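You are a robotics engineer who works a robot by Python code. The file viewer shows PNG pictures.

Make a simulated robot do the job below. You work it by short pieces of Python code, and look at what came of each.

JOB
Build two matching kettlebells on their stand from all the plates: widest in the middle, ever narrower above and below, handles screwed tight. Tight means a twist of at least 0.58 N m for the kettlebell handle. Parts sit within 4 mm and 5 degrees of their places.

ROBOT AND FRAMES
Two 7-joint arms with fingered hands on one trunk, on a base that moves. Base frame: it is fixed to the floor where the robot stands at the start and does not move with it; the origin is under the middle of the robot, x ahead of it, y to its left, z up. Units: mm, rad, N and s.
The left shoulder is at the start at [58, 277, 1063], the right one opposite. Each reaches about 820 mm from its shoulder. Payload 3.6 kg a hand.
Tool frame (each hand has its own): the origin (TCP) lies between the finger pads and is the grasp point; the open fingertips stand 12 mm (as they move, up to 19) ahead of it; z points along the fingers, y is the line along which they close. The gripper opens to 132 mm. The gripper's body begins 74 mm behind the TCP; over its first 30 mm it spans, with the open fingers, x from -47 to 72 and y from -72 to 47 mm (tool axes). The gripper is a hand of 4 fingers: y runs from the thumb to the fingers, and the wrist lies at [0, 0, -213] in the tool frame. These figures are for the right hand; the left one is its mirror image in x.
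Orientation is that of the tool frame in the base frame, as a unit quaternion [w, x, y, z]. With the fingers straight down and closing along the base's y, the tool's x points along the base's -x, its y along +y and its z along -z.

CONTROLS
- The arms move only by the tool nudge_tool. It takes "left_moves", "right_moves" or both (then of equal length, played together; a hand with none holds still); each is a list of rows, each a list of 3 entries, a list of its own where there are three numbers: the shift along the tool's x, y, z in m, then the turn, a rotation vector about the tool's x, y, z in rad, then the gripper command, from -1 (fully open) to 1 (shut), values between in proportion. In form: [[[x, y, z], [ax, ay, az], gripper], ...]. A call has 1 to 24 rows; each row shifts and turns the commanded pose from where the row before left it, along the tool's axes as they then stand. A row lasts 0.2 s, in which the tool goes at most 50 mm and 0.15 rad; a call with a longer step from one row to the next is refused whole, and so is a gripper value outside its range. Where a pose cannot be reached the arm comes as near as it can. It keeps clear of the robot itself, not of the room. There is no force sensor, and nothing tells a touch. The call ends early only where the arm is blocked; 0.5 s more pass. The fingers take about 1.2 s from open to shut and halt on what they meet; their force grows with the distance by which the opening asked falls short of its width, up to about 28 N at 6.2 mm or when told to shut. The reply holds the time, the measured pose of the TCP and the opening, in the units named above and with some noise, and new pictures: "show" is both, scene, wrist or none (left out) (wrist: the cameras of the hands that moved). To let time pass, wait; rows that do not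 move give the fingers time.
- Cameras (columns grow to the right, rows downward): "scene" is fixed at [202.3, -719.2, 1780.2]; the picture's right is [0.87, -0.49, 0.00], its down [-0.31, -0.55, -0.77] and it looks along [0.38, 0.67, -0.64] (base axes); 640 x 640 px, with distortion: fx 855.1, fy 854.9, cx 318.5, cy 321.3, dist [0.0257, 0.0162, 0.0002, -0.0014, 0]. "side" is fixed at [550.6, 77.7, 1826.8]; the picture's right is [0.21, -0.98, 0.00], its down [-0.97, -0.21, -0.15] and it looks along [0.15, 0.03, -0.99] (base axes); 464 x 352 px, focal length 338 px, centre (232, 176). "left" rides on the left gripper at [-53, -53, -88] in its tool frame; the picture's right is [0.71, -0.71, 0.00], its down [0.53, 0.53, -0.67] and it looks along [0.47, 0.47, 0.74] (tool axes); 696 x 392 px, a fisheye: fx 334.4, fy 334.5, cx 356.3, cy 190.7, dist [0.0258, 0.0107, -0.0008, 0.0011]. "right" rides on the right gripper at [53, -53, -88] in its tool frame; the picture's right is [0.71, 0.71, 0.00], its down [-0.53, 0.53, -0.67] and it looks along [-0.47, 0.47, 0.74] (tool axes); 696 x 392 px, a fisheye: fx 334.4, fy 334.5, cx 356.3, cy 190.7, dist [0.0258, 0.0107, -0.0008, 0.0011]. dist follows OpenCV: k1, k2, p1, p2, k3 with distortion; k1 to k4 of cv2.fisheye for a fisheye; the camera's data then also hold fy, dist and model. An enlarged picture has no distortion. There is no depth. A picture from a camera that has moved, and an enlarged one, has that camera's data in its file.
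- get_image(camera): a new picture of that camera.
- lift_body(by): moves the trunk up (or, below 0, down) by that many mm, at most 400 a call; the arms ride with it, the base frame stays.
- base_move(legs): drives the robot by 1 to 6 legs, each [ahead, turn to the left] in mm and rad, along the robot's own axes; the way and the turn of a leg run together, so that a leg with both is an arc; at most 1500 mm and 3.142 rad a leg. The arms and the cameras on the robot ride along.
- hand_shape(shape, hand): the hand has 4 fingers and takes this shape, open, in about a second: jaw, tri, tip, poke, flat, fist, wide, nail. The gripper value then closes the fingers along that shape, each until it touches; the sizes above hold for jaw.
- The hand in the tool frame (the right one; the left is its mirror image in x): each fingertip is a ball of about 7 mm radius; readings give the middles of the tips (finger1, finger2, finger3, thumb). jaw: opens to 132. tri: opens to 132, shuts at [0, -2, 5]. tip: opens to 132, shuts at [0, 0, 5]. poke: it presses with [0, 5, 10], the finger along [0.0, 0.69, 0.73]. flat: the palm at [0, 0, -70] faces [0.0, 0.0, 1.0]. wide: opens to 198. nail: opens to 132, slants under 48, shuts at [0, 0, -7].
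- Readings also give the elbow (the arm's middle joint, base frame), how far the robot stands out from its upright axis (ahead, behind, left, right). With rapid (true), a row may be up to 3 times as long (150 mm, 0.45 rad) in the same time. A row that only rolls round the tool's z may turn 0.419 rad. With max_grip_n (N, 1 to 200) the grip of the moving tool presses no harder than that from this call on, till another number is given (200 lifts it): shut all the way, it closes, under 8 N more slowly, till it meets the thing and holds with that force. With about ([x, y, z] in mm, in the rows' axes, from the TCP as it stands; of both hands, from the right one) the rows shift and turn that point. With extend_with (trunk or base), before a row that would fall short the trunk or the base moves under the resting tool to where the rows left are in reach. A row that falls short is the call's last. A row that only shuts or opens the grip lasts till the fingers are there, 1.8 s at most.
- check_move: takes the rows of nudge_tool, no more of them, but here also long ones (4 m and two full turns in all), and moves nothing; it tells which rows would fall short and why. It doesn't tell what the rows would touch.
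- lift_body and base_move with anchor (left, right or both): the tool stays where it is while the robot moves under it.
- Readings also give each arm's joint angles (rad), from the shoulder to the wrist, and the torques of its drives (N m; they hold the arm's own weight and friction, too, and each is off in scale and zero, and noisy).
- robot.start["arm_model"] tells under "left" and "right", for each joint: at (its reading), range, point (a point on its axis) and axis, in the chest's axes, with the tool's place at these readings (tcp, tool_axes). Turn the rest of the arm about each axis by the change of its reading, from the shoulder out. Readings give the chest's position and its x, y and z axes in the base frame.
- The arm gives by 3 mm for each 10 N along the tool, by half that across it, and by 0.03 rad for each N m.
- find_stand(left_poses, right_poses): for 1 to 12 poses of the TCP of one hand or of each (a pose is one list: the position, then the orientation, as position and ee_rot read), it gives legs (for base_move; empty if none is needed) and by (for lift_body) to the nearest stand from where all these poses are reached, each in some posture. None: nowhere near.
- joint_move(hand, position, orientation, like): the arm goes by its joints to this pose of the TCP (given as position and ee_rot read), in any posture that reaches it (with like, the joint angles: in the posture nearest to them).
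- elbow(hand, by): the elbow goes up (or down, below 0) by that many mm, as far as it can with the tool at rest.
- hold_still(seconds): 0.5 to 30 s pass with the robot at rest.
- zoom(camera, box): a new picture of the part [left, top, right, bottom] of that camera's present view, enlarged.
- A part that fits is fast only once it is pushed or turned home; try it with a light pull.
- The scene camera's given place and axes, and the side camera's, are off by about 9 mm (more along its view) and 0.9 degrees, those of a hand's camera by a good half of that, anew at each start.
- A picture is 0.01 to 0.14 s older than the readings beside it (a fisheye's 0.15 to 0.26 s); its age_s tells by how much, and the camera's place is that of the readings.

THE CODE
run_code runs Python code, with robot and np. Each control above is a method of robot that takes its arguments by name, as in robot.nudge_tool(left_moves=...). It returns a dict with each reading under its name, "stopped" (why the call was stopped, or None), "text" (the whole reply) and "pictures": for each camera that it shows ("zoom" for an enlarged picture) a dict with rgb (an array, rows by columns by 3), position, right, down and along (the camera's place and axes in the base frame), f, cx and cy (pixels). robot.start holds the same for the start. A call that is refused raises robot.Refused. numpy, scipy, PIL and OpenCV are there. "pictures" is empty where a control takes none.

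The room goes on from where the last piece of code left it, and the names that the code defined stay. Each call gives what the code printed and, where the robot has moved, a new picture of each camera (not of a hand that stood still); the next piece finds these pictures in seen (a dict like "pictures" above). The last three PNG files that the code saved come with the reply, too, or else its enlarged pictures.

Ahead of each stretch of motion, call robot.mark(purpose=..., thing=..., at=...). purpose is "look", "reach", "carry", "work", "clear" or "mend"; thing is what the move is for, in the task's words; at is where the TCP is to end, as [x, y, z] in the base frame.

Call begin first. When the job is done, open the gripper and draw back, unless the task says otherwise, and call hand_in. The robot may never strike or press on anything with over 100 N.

Request:
begin()

```text
The code runs in /workdir/runs/start0.
clock: 0.0
left_position: [359.6, 215.4, 1017.1]
left_ee_rot: [0.0, 0.0, 1.0, 0.001]
left_grip_width: 131.7
left_shape: jaw
left_fingertips: [[-73.1, 0.3, 5.0], [-0.6, 72.7, 3.9], [72.8, -0.1, 4.6], [-0.5, -73.4, 4.7]]
left_joint angles: [1.463, 1.045, -0.661, 2.1, -1.203, 2.009, -0.106]
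left_joint torques: [8.09, 2.57, 7.81, -0.81, 0.08, -0.03, 0.25]
left_elbow: [303.6, 467.4, 1101.5]
right_position: [346.4, -77.7, 1052.4]
right_ee_rot: [-0.002, 0.0, 1.0, -0.001]
right_grip_width: 131.9
right_shape: jaw
right_fingertips: [[72.0, -0.2, 5.1], [0.2, 72.1, 4.9], [-72.2, 0.5, 5.0], [-0.7, -73.4, 5.0]]
right_joint angles: [1.733, 0.635, -0.778, 1.878, 1.923, -2.011, 0.157]
right_joint torques: [11.98, 3.23, 5.29, -1.51, 0.04, 0.0, 0.04]
right_elbow: [359.9, -335.0, 1135.6]
trunk travel left (down, up): [-325.0, 351.0]
robot x, y, heading: [-3.6, 2.1, 0.002]
stands out: [440.0, 253.0, 541.0, 400.0]
chest position: [17.6, 0.2, 1048.1]
chest axes: [[0.9969, 0.0, -0.0788], [0.0, 1.0, 0.0], [0.0788, 0.0, 0.9969]]
at 0 s; pictures: scene, right, left, side
```

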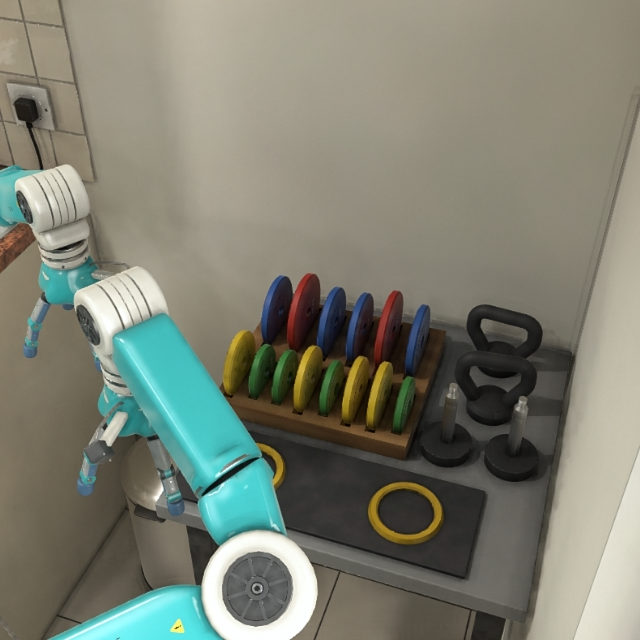

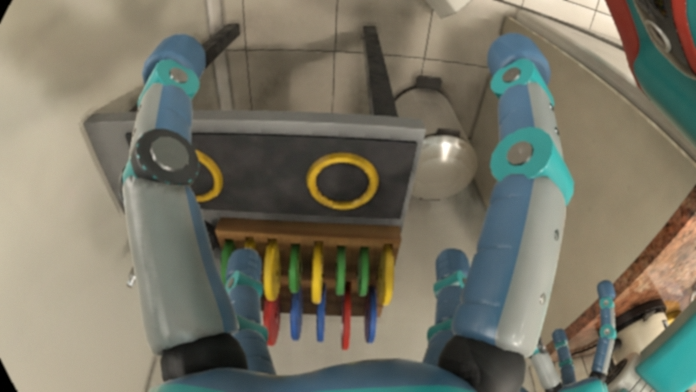

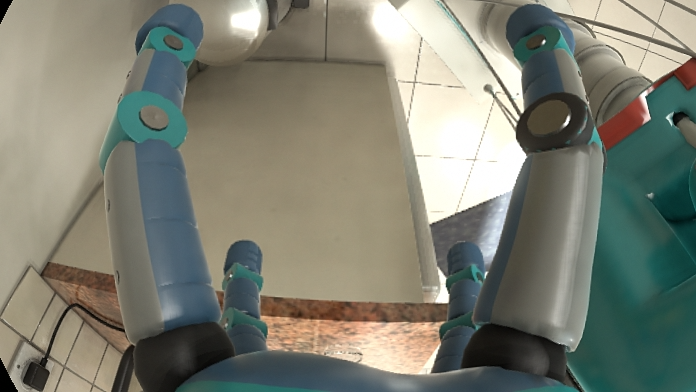

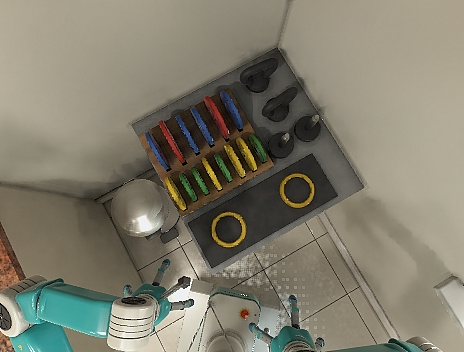

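```python
import json
print({k:(v if k not in('pictures',) else list(v)) for k,v in robot.start.items() if k not in('text',)})
for c,p in robot.start['pictures'].items():
    print(c,{k:v for k,v in p.items() if k!='rgb'})
z1=robot.zoom(camera='scene',box=[400,280,580,500])
z2=robot.zoom(camera='scene',box=[210,260,450,470])
z3=robot.zoom(camera='side',box=[120,40,370,280])
```

```text
{'stopped': None, 'clock': 0.0, 'left_position': [359.6, 215.4, 1017.1], 'left_ee_rot': [0.0, 0.0, 1.0, 0.001], 'left_grip_width': 131.7, 'left_shape': 'jaw', 'left_fingertips': [[-73.1, 0.3, 5.0], [-0.6, 72.7, 3.9], [72.8, -0.1, 4.6], [-0.5, -73.4, 4.7]], 'left_joint angles': [1.463, 1.045, -0.661, 2.1, -1.203, 2.009, -0.106], 'left_joint torques': [8.09, 2.57, 7.81, -0.81, 0.08, -0.03, 0.25], 'left_elbow': [303.6, 467.4, 1101.5], 'right_position': [346.4, -77.7, 1052.4], 'right_ee_rot': [-0.002, 0.0, 1.0, -0.001], 'right_grip_width': 131.9, 'right_shape': 'jaw', 'right_fingertips': [[72.0, -0.2, 5.1], [0.2, 72.1, 4.9], [-72.2, 0.5, 5.0], [-0.7, -73.4, 5.0]], 'right_joint angles': [1.733, 0.635, -0.778, 1.878, 1.923, -2.011, 0.157], 'right_joint torques': [11.98, 3.23, 5.29, -1.51, 0.04, 0.0, 0.04], 'right_elbow': [359.9, -335.0, 1135.6], 'trunk travel left (down, up)': [-325.0, 351.0], 'robot x, y, heading': [-3.6, 2.1, 0.002], 'stands out': [440.0, 253.0, 541.0, 400.0], 'chest position': [17.6, 0.2, 1048.1], 'chest axes': [[0.9969, 0.0, -0.0788], [0.0, 1.0, 0.0], [0.0788, 0.0, 0.9969]], 'pictures': ['scene', 'right', 'left', 'side'], 'arm_model': {'left': {'at': [1.46224, 1.04475, -0.66235, 2.10015, -1.20236, 2.00905, -0.10629], 'range': [[-1.15192, 2.96706], [-0.40143, 2.56563], [-2.56563, 2.56563], [0.03491, 2.51327], [-2.86234, 2.86234], [-2.00713, 2.00713], [-3.00197, 3.00197]], 'point':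 [[18.9, 214.6, 1.4], [38.8, 277.3, 18.6], [107.2, 340.1, 30.3], [281.4, 467.7, 74.3], [312.9, 392.1, 125.6], [325.0, 215.8, 210.0], [329.3, 215.7, 155.2]], 'axis': [[0.0003, -0.9553, -0.2955], [0.1075, -0.2938, 0.9498], [-0.7308, -0.6711, -0.1249], [0.4655, -0.3561, -0.8103], [-0.0619, 0.9002, -0.4311], [0.9913, 0.1058, 0.0785], [-0.0791, 0.0007, 0.9969]], 'slides': [False, False, False, False, False, False, False], 'tcp': [341.8, 215.6, -2.2], 'tool_axes': [[-0.9969, 0.0003, -0.0791], [0.0003, 1.0, -0.0007], [0.0791, -0.0007, -0.9969]]}, 'right': {'at': [1.73294, 0.6353, -0.77877, 1.87763, 1.92388, -2.01062, 0.15638], 'range': [[-1.15192, 2.96706], [-0.40143, 2.56563], [-2.56563, 2.56563], [0.03491, 2.51327], [-2.86234, 2.86234], [-2.00713, 2.00713], [-3.00197, 3.00197]], 'point': [[18.9, -214.6, 1.4], [38.7, -275.7, 23.8], [125.9, -300.9, 46.6], [332.7, -334.9, 114.7], [343.5, -252.5, 164.1], [309.5, -77.5, 245.1], [313.8, -77.5, 190.2]], 'axis': [[-0.0003, -0.9553, 0.2955], [0.1624, -0.2916, -0.9427], [0.9317, -0.2693, 0.2438], [-0.3454, -0.4485, 0.8244], [-0.174, 0.8938, 0.4134], [0.9847, 0.1557, 0.0779], [0.0789, 0.0, -0.9969]], 'slides': [False, False, False, False, False, False, False], 'tcp': [326.2, -77.5, 32.8], 'tool_axes': [[-0.9969, 0.0, -0.0789], [0.0, 1.0, 0.0], [0.0789, 0.0, -0.9969]]}}}
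scene {'position': array([ 202.3, -719.2, 1780.2]), 'right': array([ 0.8709, -0.4914,  0.    ]), 'down': array([-0.3122, -0.5534, -0.7722]), 'along': array([ 0.3794,  0.6725, -0.6354]), 'f': 855.1, 'cx': 318.5, 'cy': 321.3, 'fy': 854.9, 'dist': array([ 0.0257,  0.0162,  0.0002, -0.0014,  0.    ]), 'model': 'radial', 'age_s': 0.129}
right {'position': array([ 293.1, -131.1, 1141.1]), 'right': array([-0.707 ,  0.7072,  0.0017]), 'down': array([0.5273, 0.5255, 0.6677]), 'along': array([ 0.4713,  0.473 , -0.7444]), 'f': 334.4, 'cx': 356.3, 'cy': 190.7, 'fy': 334.5, 'dist': array([ 0.0258,  0.0107, -0.0008,  0.0011]), 'model': 'fisheye', 'age_s': 0.2}
left {'position': array([ 412.7,  161.6, 1104.8]), 'right': array([-0.7082, -0.706 ,  0.0009]), 'down': array([-0.5245,  0.527 ,  0.6687]), 'along': array([-0.4727,  0.473 , -0.7435]), 'f': 334.4, 'cx': 356.3, 'cy': 190.7, 'fy': 334.5, 'dist': array([ 0.0258,  0.0107, -0.0008,  0.0011]), 'model': 'fisheye', 'age_s': 0.172}
side {'position': array([ 550.6,   77.7, 1826.8]), 'right': array([ 0.2081, -0.9781,  0.    ]), 'down': array([-0.9672, -0.2058, -0.1486]), 'along': array([ 0.1453,  0.0309, -0.9889]), 'f': 337.9, 'cx': 232.0, 'cy': 176.0, 'age_s': 0.133}
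at 0 s; pictures: 002_zoom.png, 003_zoom.png, 004_zoom.png
```

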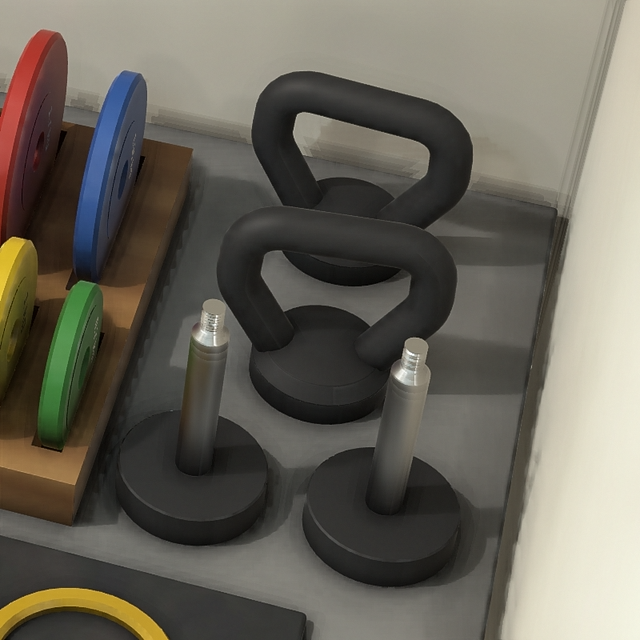

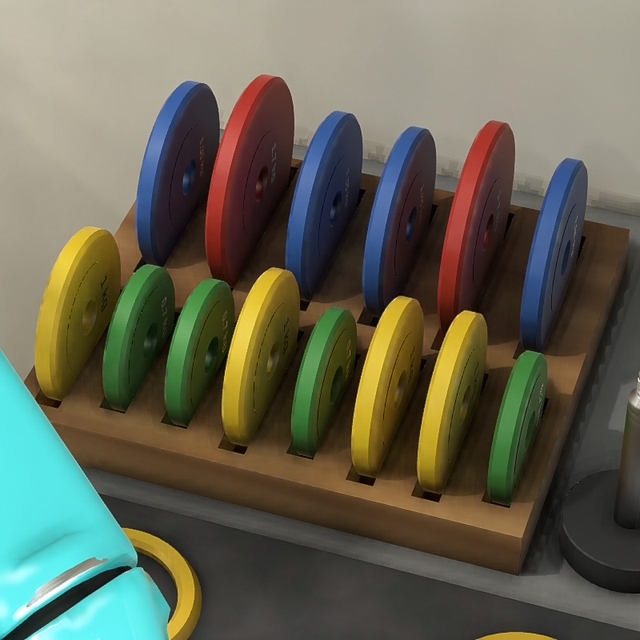

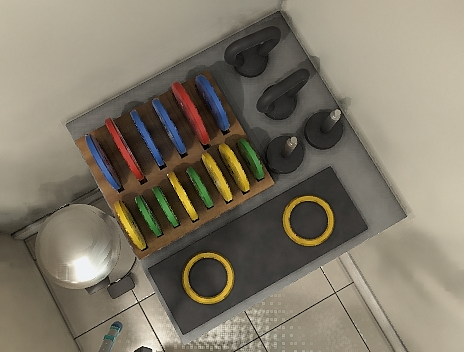

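```python
import cv2, os
from PIL import Image
def save(p,name,scale=1):
    im=Image.fromarray(p['rgb'] if isinstance(p,dict) else p)
    if scale!=1: im=im.resize((int(im.width*scale),int(im.height*scale)),Image.LANCZOS)
    im.save(name)
print(z1.keys()); 
for z in (z1,z2,z3):
    print({k:v for k,v in z['pictures']['zoom'].items() if k!='rgb'}, z['pictures']['zoom']['rgb'].shape)
Z={}
Z['sc_parts']=z1['pictures']['zoom'];Z['sc_rack']=z2['pictures']['zoom'];Z['sd_all']=z3['pictures']['zoom']
Z['sd_rack']=robot.zoom(camera='side',box=[135,80,285,220])['pictures']['zoom']
Z['sd_parts']=robot.zoom(camera='side',box=[225,50,345,165])['pictures']['zoom']
Z['sd_mat']=robot.zoom(camera='side',box=[180,145,350,275])['pictures']['zoom']
for k in ('sd_rack','sd_parts','sd_mat'): save(Z[k],k+'.png',2)
```

```text
dict_keys(['stopped', 'text', '2.91 times; it has an f, cx and cy of its own', 'pictures'])
{'position': array([ 202.3, -719.2, 1780.2]), 'right': array([ 0.8709, -0.4914,  0.    ]), 'down': array([-0.3122, -0.5534, -0.7722]), 'along': array([ 0.3794,  0.6725, -0.6354]), 'f': 2489.1, 'cx': -178.7, 'cy': 120.3, 'age_s': 0.129} (640, 640, 3)
{'position': array([ 202.3, -719.2, 1780.2]), 'right': array([ 0.8709, -0.4914,  0.    ]), 'down': array([-0.3122, -0.5534, -0.7722]), 'along': array([ 0.3794,  0.6725, -0.6354]), 'f': 2281.8, 'cx': 289.0, 'cy': 203.5, 'age_s': 0.129} (640, 640, 3)
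{'position': array([ 550.6,   77.7, 1826.8]), 'right': array([ 0.2081, -0.9781,  0.    ]), 'down': array([-0.9672, -0.2058, -0.1486]), 'along': array([ 0.1453,  0.0309, -0.9889]), 'f': 495.6, 'cx': 212.9, 'cy': 199.5, 'age_s': 0.133} (352, 464, 3)
at 0 s; pictures: sd_rack.png, sd_parts.png, sd_mat.png
```

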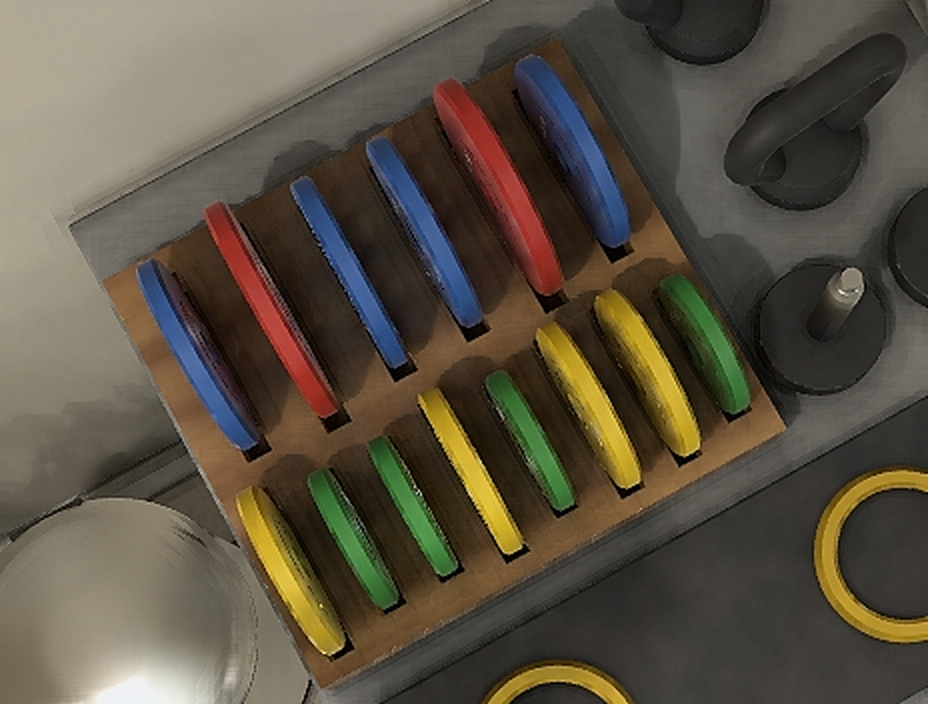

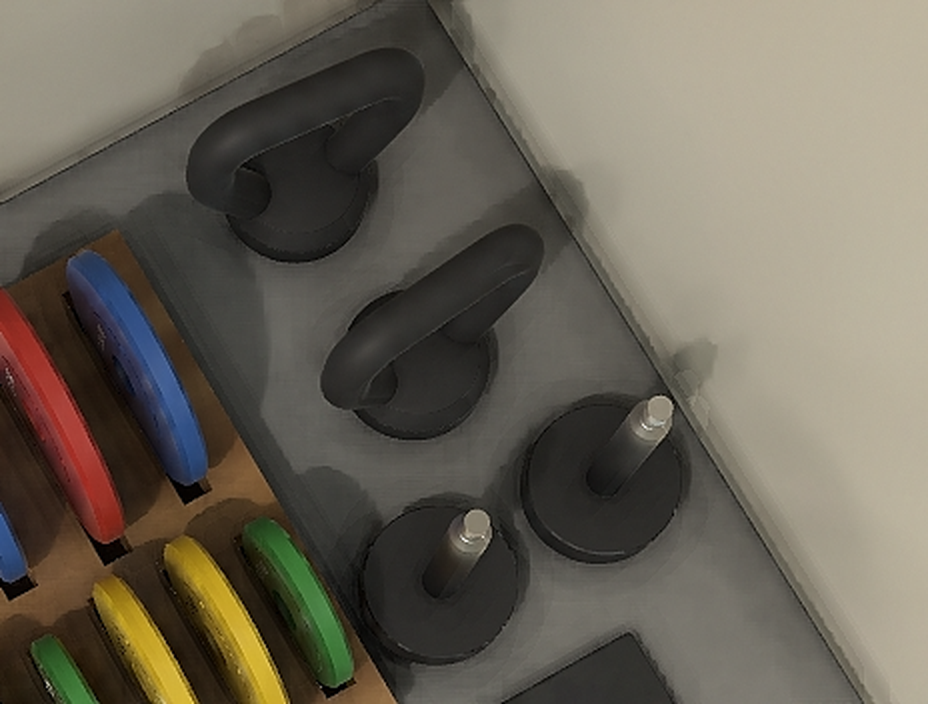

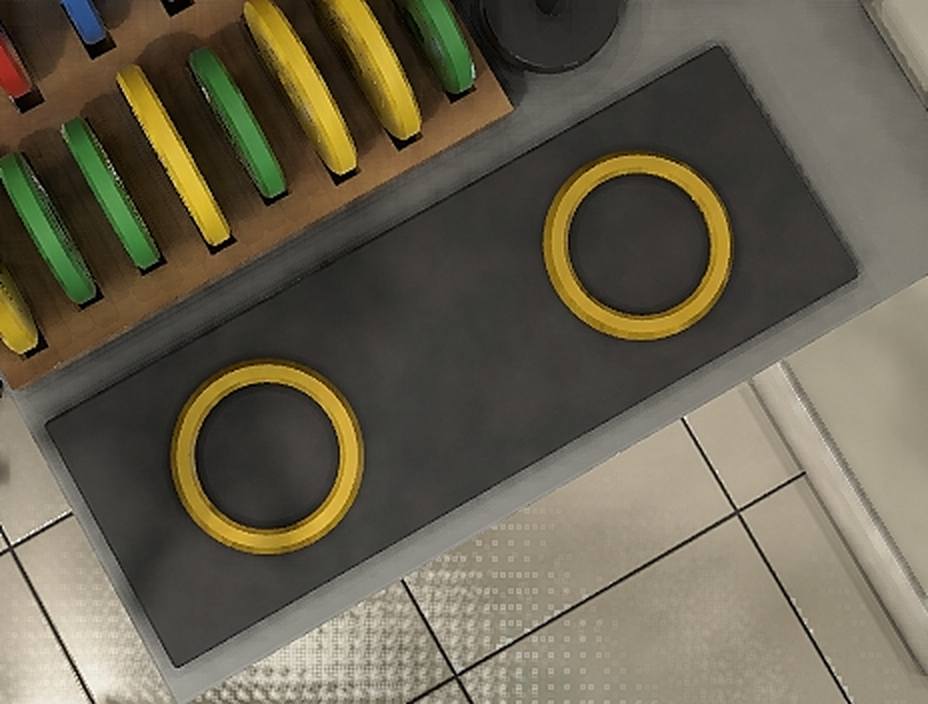

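```python
from scipy.spatial.transform import Rotation as Rot
from scipy.optimize import least_squares
np.set_printoptions(precision=2,suppress=True,linewidth=160)
def camR(p):
    R=np.array([p['right'],p['down'],p['along']],float).T
    u,s,vt=np.linalg.svd(R); return u@vt
def Kmat(p): return np.array([[p['f'],0,p['cx']],[0,p.get('fy',p['f']),p['cy']],[0,0,1.]])
def ray(p,uv):
    uv=np.array(uv,float).reshape(-1,1,2)
    m=p.get('model')
    if m=='fisheye':
        x=(uv[:,0,0]-p['cx'])/p['f']; y=(uv[:,0,1]-p['cy'])/p['fy']
        td=np.hypot(x,y); k=p['dist']; t=td.copy()
        for _ in range(20):
            f=t*(1+k[0]*t**2+k[1]*t**4+k[2]*t**6+k[3]*t**8)-td
            df=1+3*k[0]*t**2+5*k[1]*t**4+7*k[2]*t**6+9*k[3]*t**8
            t-=f/df
        s=np.sin(t)/np.maximum(td,1e-9)
        d=np.stack([x*s,y*s,np.cos(t)],1)
    else:
        n=cv2.undistortPoints(uv,Kmat(p),np.array(p['dist']) if m=='radial' else None)[:,0]
        d=np.c_[n,np.ones(len(n))]
    d=d@camR(p).T; d/=np.linalg.norm(d,axis=1,keepdims=True)
    return d[0] if len(d)==1 else d
def proj(p,X):
    X=np.array(X,float); one=X.ndim==1; X=X.reshape(-1,3)
    c=(X-p['position'])@camR(p); m=p.get('model')
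    if m=='fisheye':
        r=np.hypot(c[:,0],c[:,1]); t=np.arctan2(r,c[:,2]); k=p['dist']
        td=t*(1+k[0]*t**2+k[1]*t**4+k[2]*t**6+k[3]*t**8)
        uv=np.c_[p['f']*td*c[:,0]/np.maximum(r,1e-9)+p['cx'],p['fy']*td*c[:,1]/np.maximum(r,1e-9)+p['cy']]
    else:
        uv=cv2.projectPoints(c,np.zeros(3),np.zeros(3),Kmat(p),np.array(p['dist']) if m=='radial' else None)[0][:,0]
    return uv[0] if one else uv
def tri(obs):
    A=np.zeros((3,3));b=np.zeros(3);L=[]
    for p,uv in obs:
        d=ray(p,uv);M=np.eye(3)-np.outer(d,d);A+=M;b+=M@p['position'];L.append((M,p['position']))
    X=np.linalg.solve(A,b)
    return X,[round(float(np.linalg.norm(M@(X-o))),1) for M,o in L]
def onz(p,uv,z):
    d=ray(p,uv); o=p['position']
    return o+d*((z-o[2])/d[...,2])[...,None] if d.ndim>1 else o+d*(z-o[2])/d[2]
h=lambda u,v:(u/2-.25,v/2-.25)
S0=robot.start['pictures']
print('postA',tri([(Z['sc_parts'],(213,305)),(Z['sd_parts'],h(476,522))]))
print('postB',tri([(Z['sc_parts'],(416,344)),(Z['sd_parts'],h(659,408))]))
print('rack FR top',tri([(Z['sc_rack'],(524,538)),(Z['sd_rack'],h(786,428))]))
print('rack BR top',tri([(Z['sc_rack'],(629,229)),(Z['sd_rack'],h(556,38))]))
print('ring R',tri([(S0['scene'],(405.5,511.5)),(Z['sd_mat'],h(639,243))]))
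print('mat BR',tri([(S0['scene'],(485,491)),(Z['sd_mat'],h(719,45))]))
print('mat FR',tri([(S0['scene'],(466,576)),(Z['sd_mat'],h(858,273))]))
print('table FR',tri([(S0['scene'],(528,611)),(S0['side'],(364,187))]))
print('ring L',tri([(S0['right'],(343,181)),(Z['sd_mat'],h(267,456))]))
for k in ('sd_rack','sd_parts','sd_mat'): print({a:b for a,b in Z[k].items() if a in('f','cx','cy')})
Z['r_all']=robot.zoom(camera='right',box=[180,100,440,360])['pictures']['zoom']
Z['sc_mat']=robot.zoom(camera='scene',box=[340,420,560,640])['pictures']['zoom']
save(Z['r_all'],'a.png',2);save(Z['sc_mat'],'b.png',1.5)
```

```text
postA (array([829.07, -19.02, 904.41]), [2.8, 2.8])
postB (array([900.13, -91.81, 904.88]), [2.6, 2.6])
rack FR top (array([760.75,  -9.15, 796.58]), [2.1, 2.1])
rack BR top (array([975.33, 182.47, 800.78]), [3.5, 3.5])
ring R (array([702.35, -97.03, 773.99]), [3.0, 3.0])
mat BR (array([ 827.85, -122.35,  772.17]), [2.8, 2.8])
mat FR (array([ 713.43, -225.24,  770.82]), [1.5, 1.5])
table FR (array([ 757.43, -304.34,  762.81]), [2.3, 2.3])
ring L (array([540.62,  87.41, 751.42]), [0.8, 0.8])
{'f': 849.5, 'cx': 287.3, 'cy': 241.4}
{'f': 1034.2, 'cx': 69.8, 'cy': 385.7}
{'f': 914.9, 'cx': 142.6, 'cy': 83.9}
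at 0 s; pictures: a.png, b.png
```

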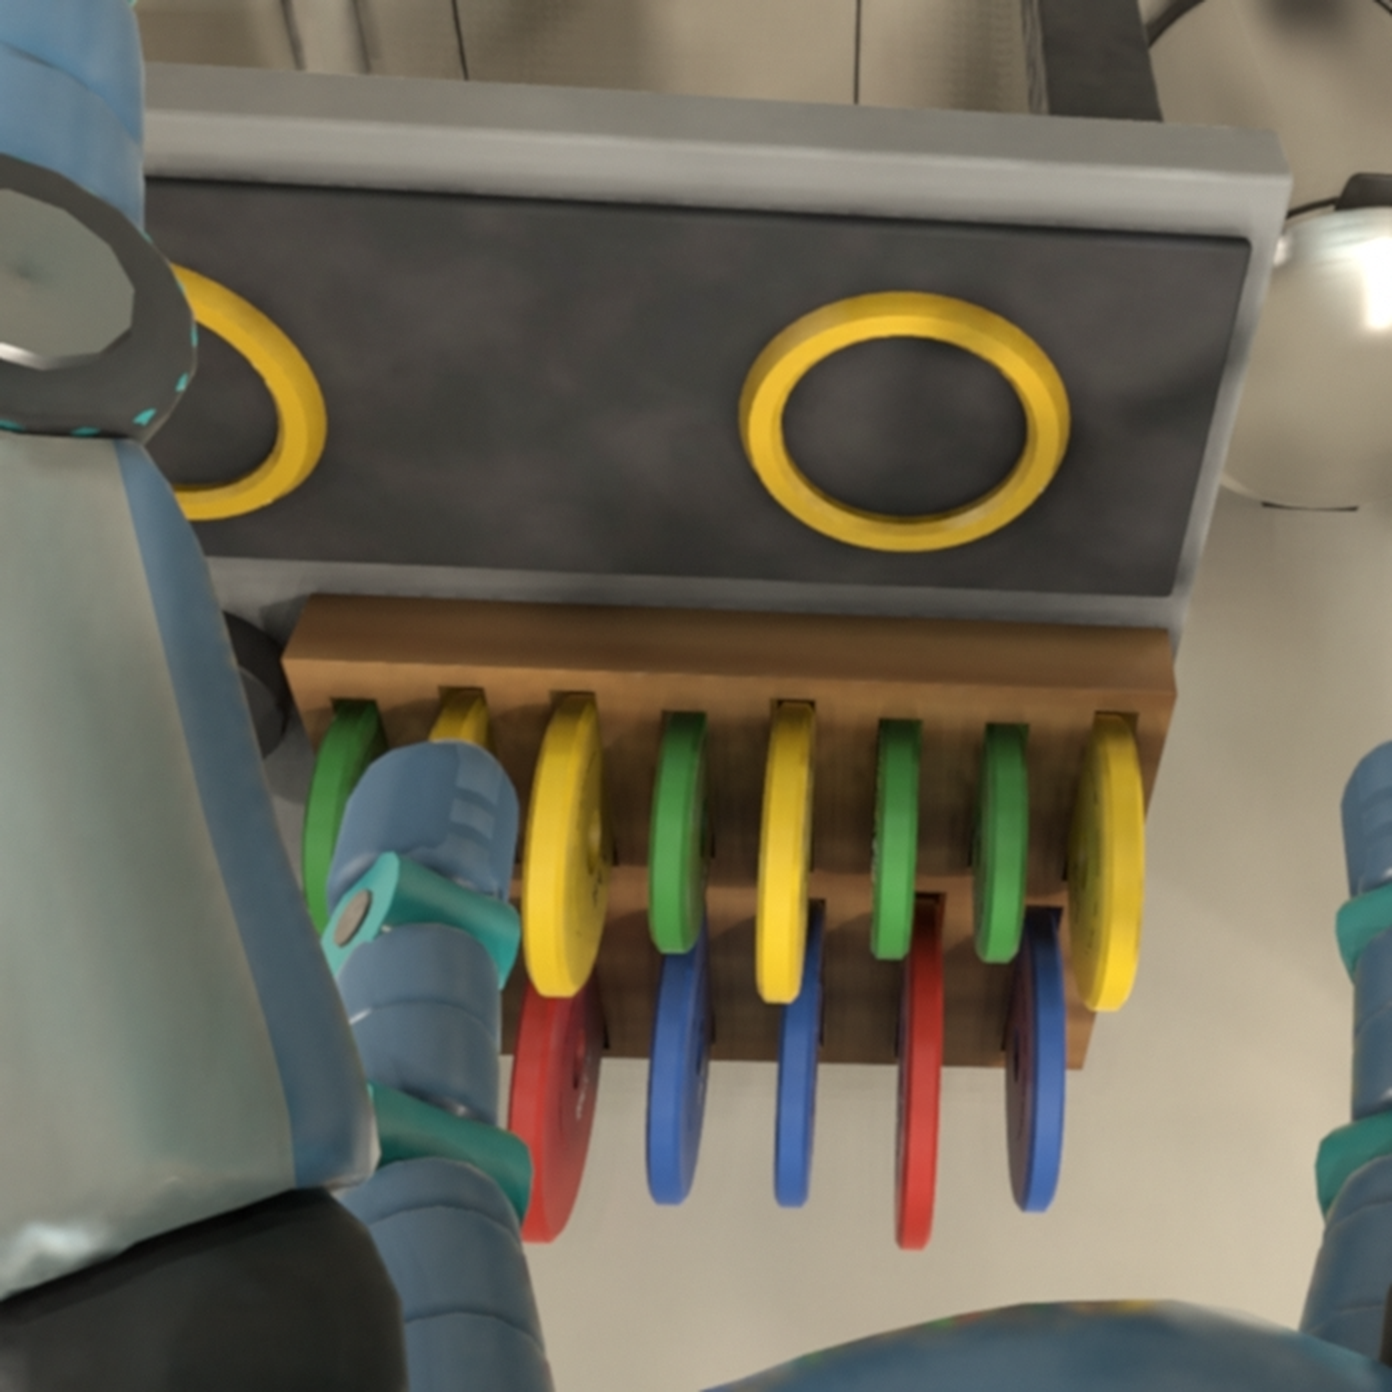

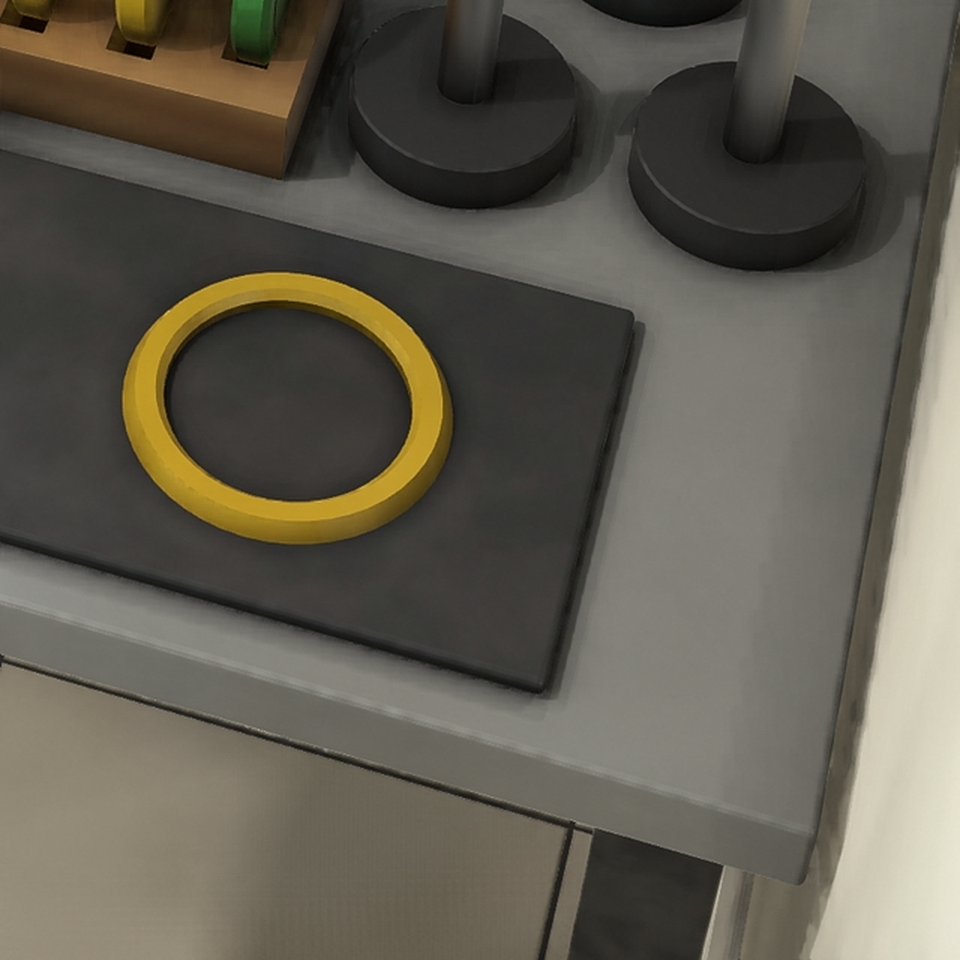

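```python
Z['sc_p1']=robot.zoom(camera='scene',box=[215,265,335,425])['pictures']['zoom']
Z['sc_post']=robot.zoom(camera='scene',box=[415,370,545,490])['pictures']['zoom']
Z['sc_hand']=robot.zoom(camera='scene',box=[0,240,280,530])['pictures']['zoom']
save(Z['sc_p1'],'a.png',1.6);save(Z['sc_post'],'b.png',1.6);save(Z['sc_hand'],'c.png',1.6)
```

```text
at 0 s; pictures: a.png, b.png, c.png
```

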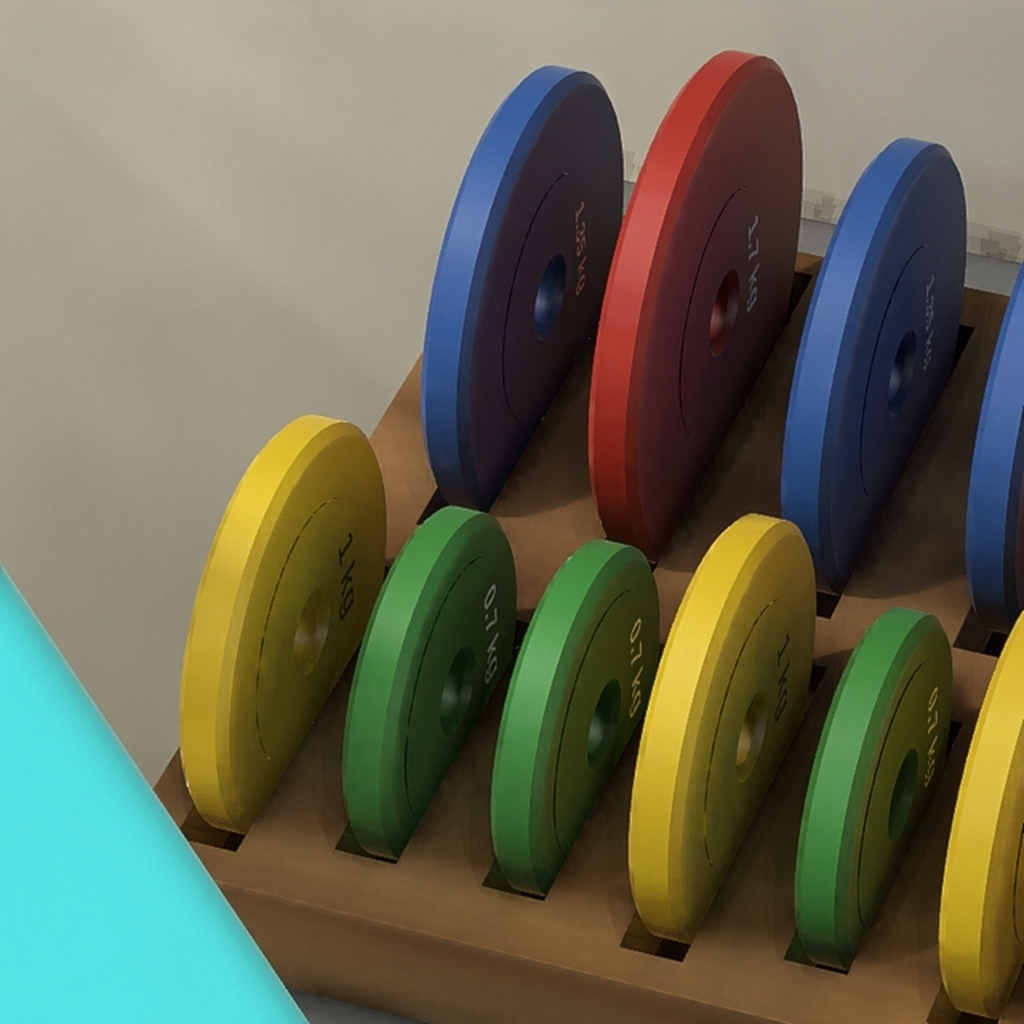

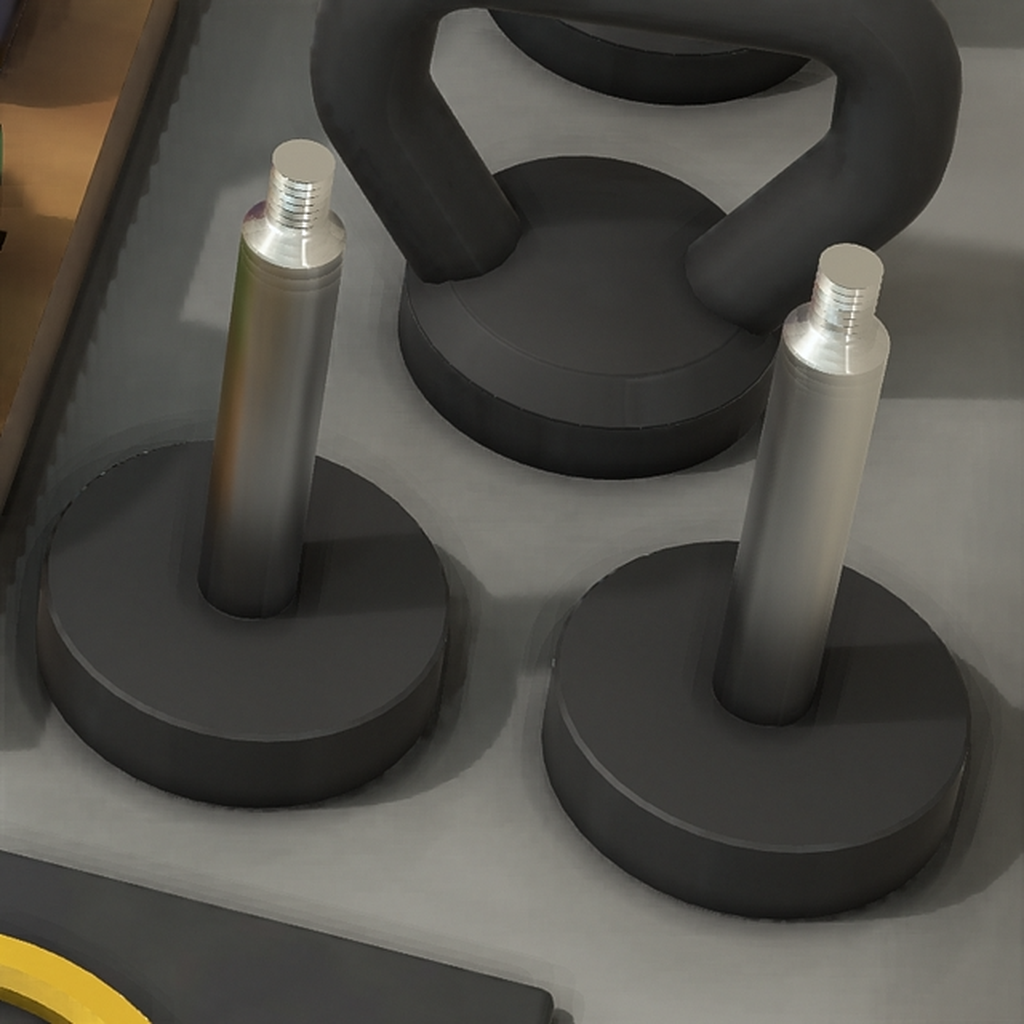

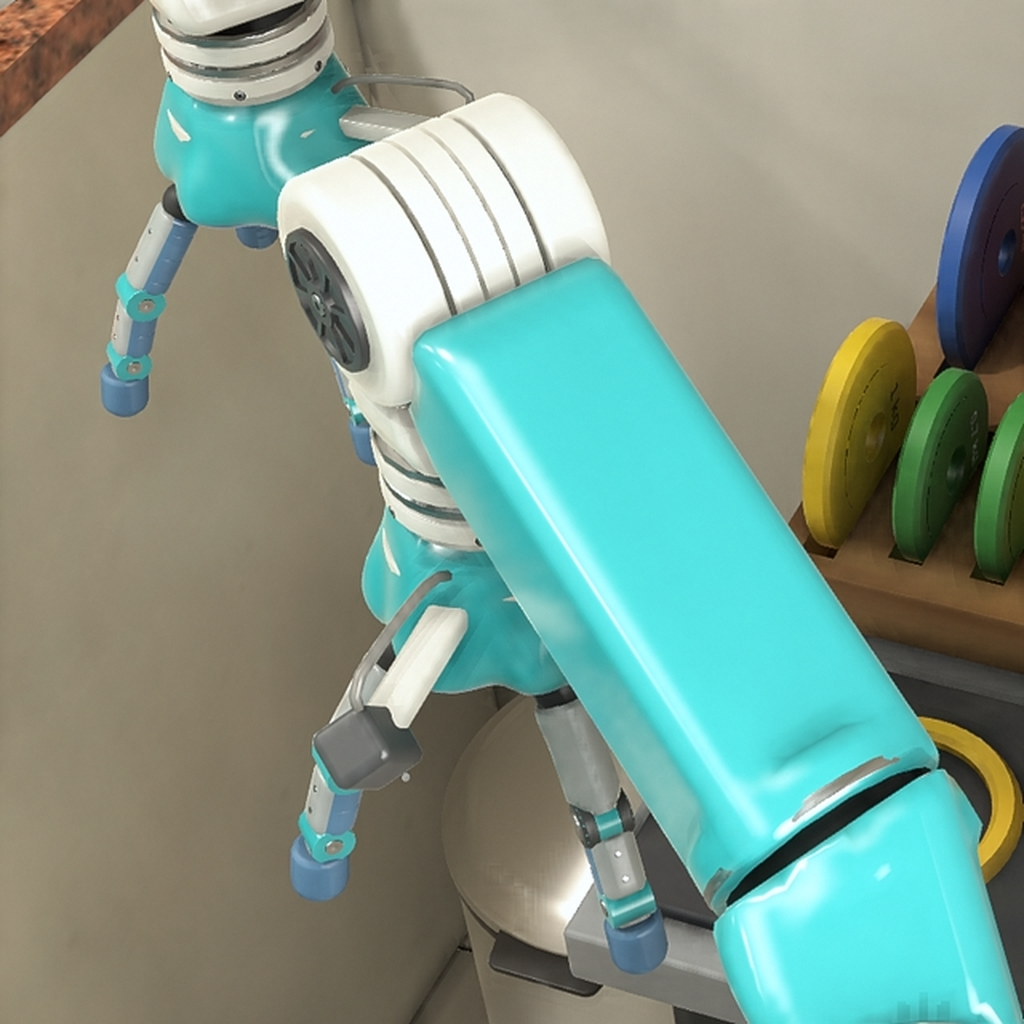

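```python
import time
save(S0['side'],'a.png',3);save(S0['left'],'b.png',2);save(S0['right'],'c.png',2)
```

```text
at 0 s; pictures: a.png, b.png, c.png
```

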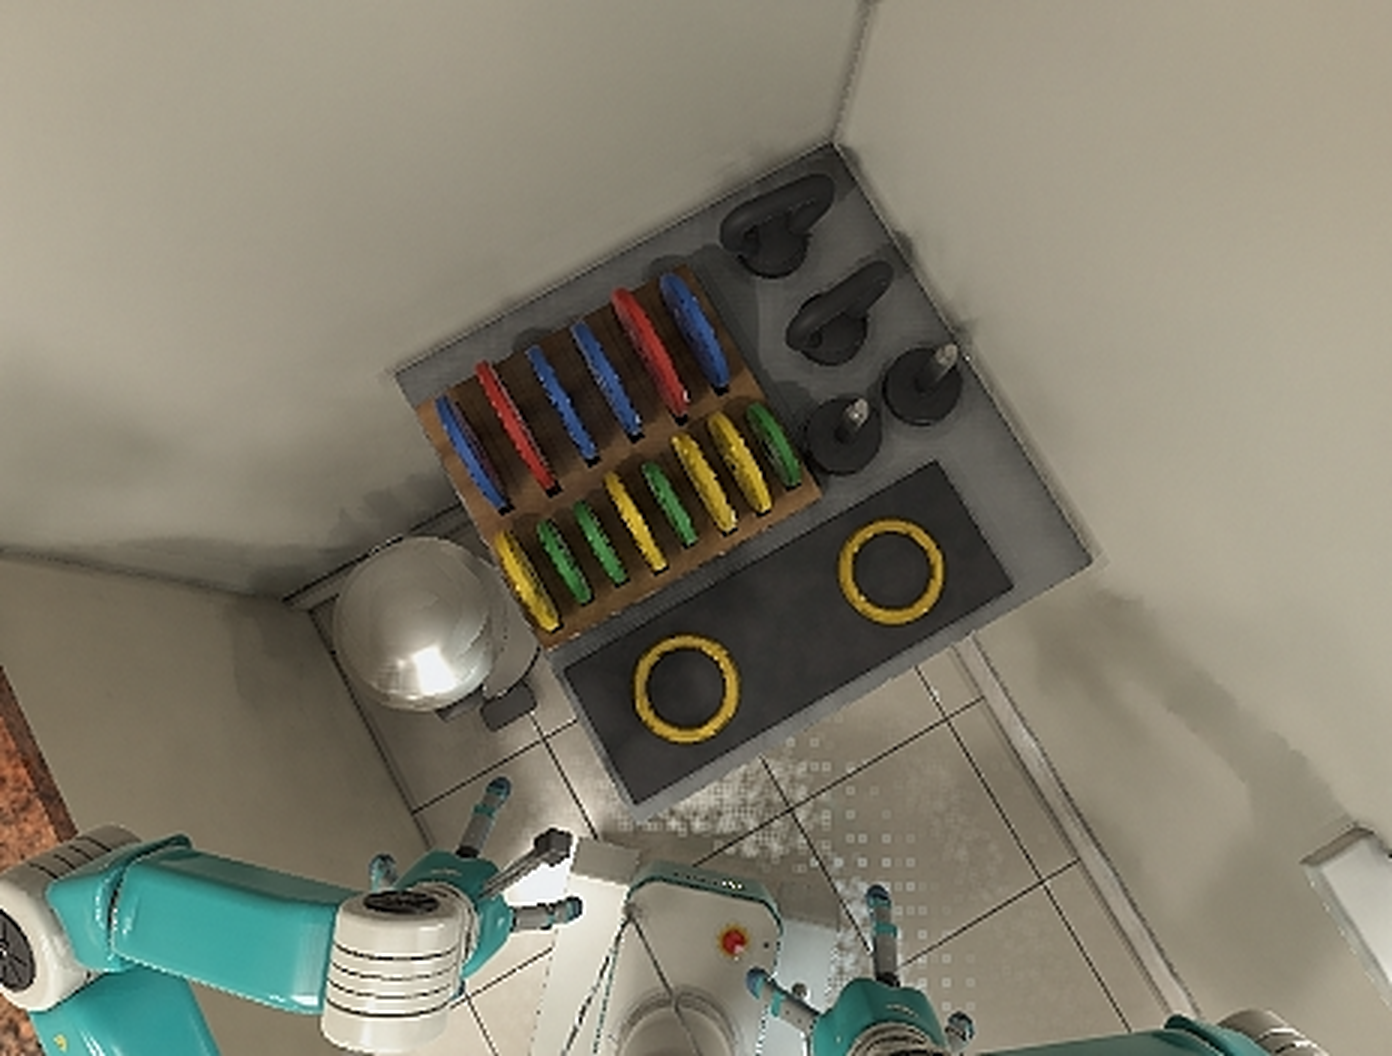

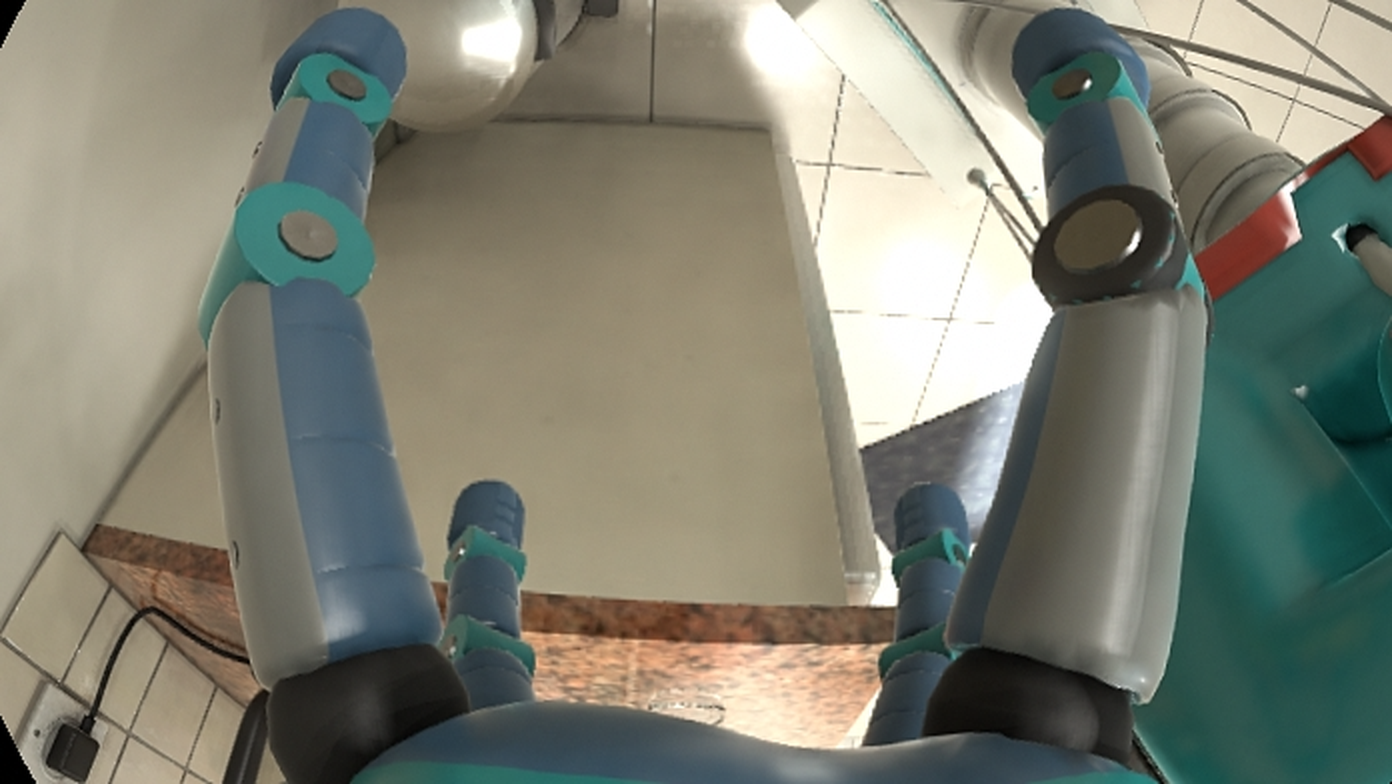

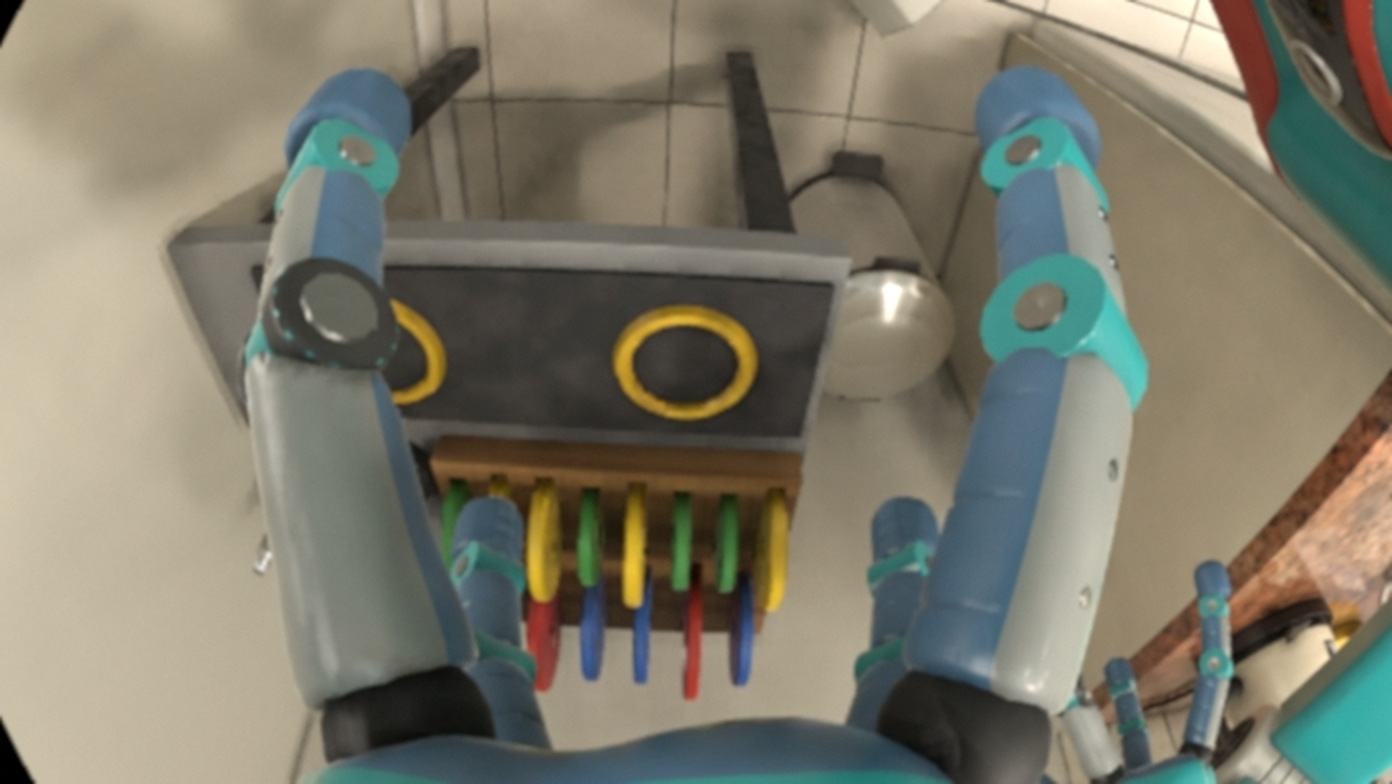

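```python
def sc(s): return lambda u,v:((u+.5)/s-.5,(v+.5)/s-.5)
s15=sc(1.5);s16=sc(1.6);s2=sc(2);s3=sc(3)
def corr(p,d):
    "d: rotvec (base axes) + shift"
    q=dict(p);R=Rot.from_rotvec(d[:3]).as_matrix()@camR(p)
    q['right'],q['down'],q['along']=R.T;q['position']=p['position']+d[3:];return q
# named points as function of table parameters
names=['th','zt','tu0','tu1','tv0','tv1','zm','mu0','mu1','mv0','mv1','zr','ru0','ru1','rv0','rv1','gu','gvL','gvR','zg','pAu','pAv','pBu','pBv','zp']
x0=dict(th=0.733,zt=760,tu0=360,tu1=880,tv0=-735,tv1=-175,zm=766,mu0=380,mu1=535,mv0=-645,mv1=-190,zr=795,ru0=560,ru1=847,rv0=-516,rv1=-180,gu=457,gvL=-297,gvR=-542,zg=773,pAu=603,pAv=-569,pBu=607,pBv=-670,zp=904)
def W(th,u,v,z): return np.array([u*np.cos(th)-v*np.sin(th),u*np.sin(th)+v*np.cos(th),z])
obs=[('scene',Z['sc_rack'],(524,538),'ru0','rv0','zr'),('side',Z['sd_rack'],h(786,428),'ru0','rv0','zr'),('right',Z['r_all'],h(283,657),'ru0','rv0','zr'),
('side',Z['sd_rack'],h(318,686),'ru0','rv1','zr'),('right',Z['r_all'],h(1176,695),'ru0','rv1','zr'),
('side',Z['sd_rack'],h(103,281),'ru1','rv1','zr'),('right',Z['r_all'],h(1084,1068),'ru1','rv1','zr'),
('scene',Z['sc_rack'],(629,229),'ru1','rv0','zr'),('side',Z['sd_rack'],h(556,38),'ru1','rv0','zr'),
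('scene',Z['sc_mat'],s15(282,179),'ru0','rv0','zt'),('right',Z['r_all'],h(311,595),'ru0','rv0','zt'),
('side',Z['sd_mat'],h(177,667),'mu0','mv1','zm'),('right',Z['r_all'],h(1250,240),'mu0','mv1','zm'),
('side',Z['sd_mat'],h(46,423),'mu1','mv1','zm'),('right',Z['r_all'],h(1172,596),'mu1','mv1','zm'),
('side',Z['sd_mat'],h(720,44),'mu1','mv0','zm'),('scene',Z['sc_mat'],s15(633,311),'mu1','mv0','zm'),
('side',Z['sd_mat'],h(859,273),'mu0','mv0','zm'),('scene',Z['sc_mat'],s15(544,683),'mu0','mv0','zm'),
('side',Z['sd_mat'],h(639,243),'gu','gvR','zg'),('scene',Z['sc_mat'],s15(288,401),'gu','gvR','zg'),
('side',Z['sd_mat'],h(267,455),'gu','gvL','zg'),('right',Z['r_all'],h(905,427),'gu','gvL','zg'),
('scene',Z['sc_mat'],s15(813,835),'tu0','tv0','zt'),('side',S0['side'],s3(1092,562),'tu0','tv0','zt'),('right',S0['right'],s2(166,244),'tu0','tv0','zt'),
('right',Z['r_all'],h(1292,177),'tu0','tv1','zt'),('side',S0['side'],s3(634,823),'tu0','tv1','zt'),
('side',Z['sd_rack'],h(69,226),'tu1','tv1','zt'),('side',S0['side'],s3(831,141),'tu1','tv0','zt'),('scene',Z['sc_parts'],(556,208),'tu1','tv0','zt'),
('scene',Z['sc_post'],s16(303,161),'pAu','pAv','zp'),('side',Z['sd_parts'],h(476,522),'pAu','pAv','zp'),
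('scene',Z['sc_post'],s16(851,265),'pBu','pBv','zp'),('side',Z['sd_parts'],h(659,408),'pBu','pBv','zp'),('right',S0['right'],s2(260,572),'pBu','pBv','zp')]
def tipsW(r,hand):
    R=Rot.from_quat(np.roll(r[hand+'_ee_rot'],-1)).as_matrix()
    return np.array(r[hand+'_position'])+np.array(r[hand+'_fingertips'])@R.T
TL=tipsW(robot.start,'left');TR=tipsW(robot.start,'right')
print('scene tips',proj(Z['sc_hand'],np.r_[TL,TR])*1.6)
print('side tips',proj(S0['side'],np.r_[TL,TR])*3)
print('right tips',proj(S0['right'],np.r_[TL,TR])*2)
print('left tips',proj(S0['left'],TL)*2)
```

```text
scene tips [[489.94 296.88]
 [257.09 251.34]
 [124.39 417.02]
 [372.99 467.4 ]
 [314.02 903.27]
 [458.36 668.34]
 [747.2  729.41]
 [626.76 977.78]]
side tips [[ 492.02  792.27]
 [ 378.36  866.72]
 [ 446.9   985.21]
 [ 562.69  907.65]
 [ 828.32 1107.73]
 [ 749.45  981.9 ]
 [ 864.31  901.73]
 [ 946.59 1024.83]]
right tips [[ 978.55  689.91]
 [1132.68  669.13]
 [1226.64  572.97]
 [1049.93  596.57]
 [1051.67   84.6 ]
 [ 924.67  511.6 ]
 [ 502.29  512.86]
 [ 362.48   84.27]]
left tips [[ 360.43   86.16]
 [ 494.3   519.57]
 [ 925.6   517.27]
 [1057.83   79.21]]
at 0 s; pictures: none, as the robot has not moved
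```

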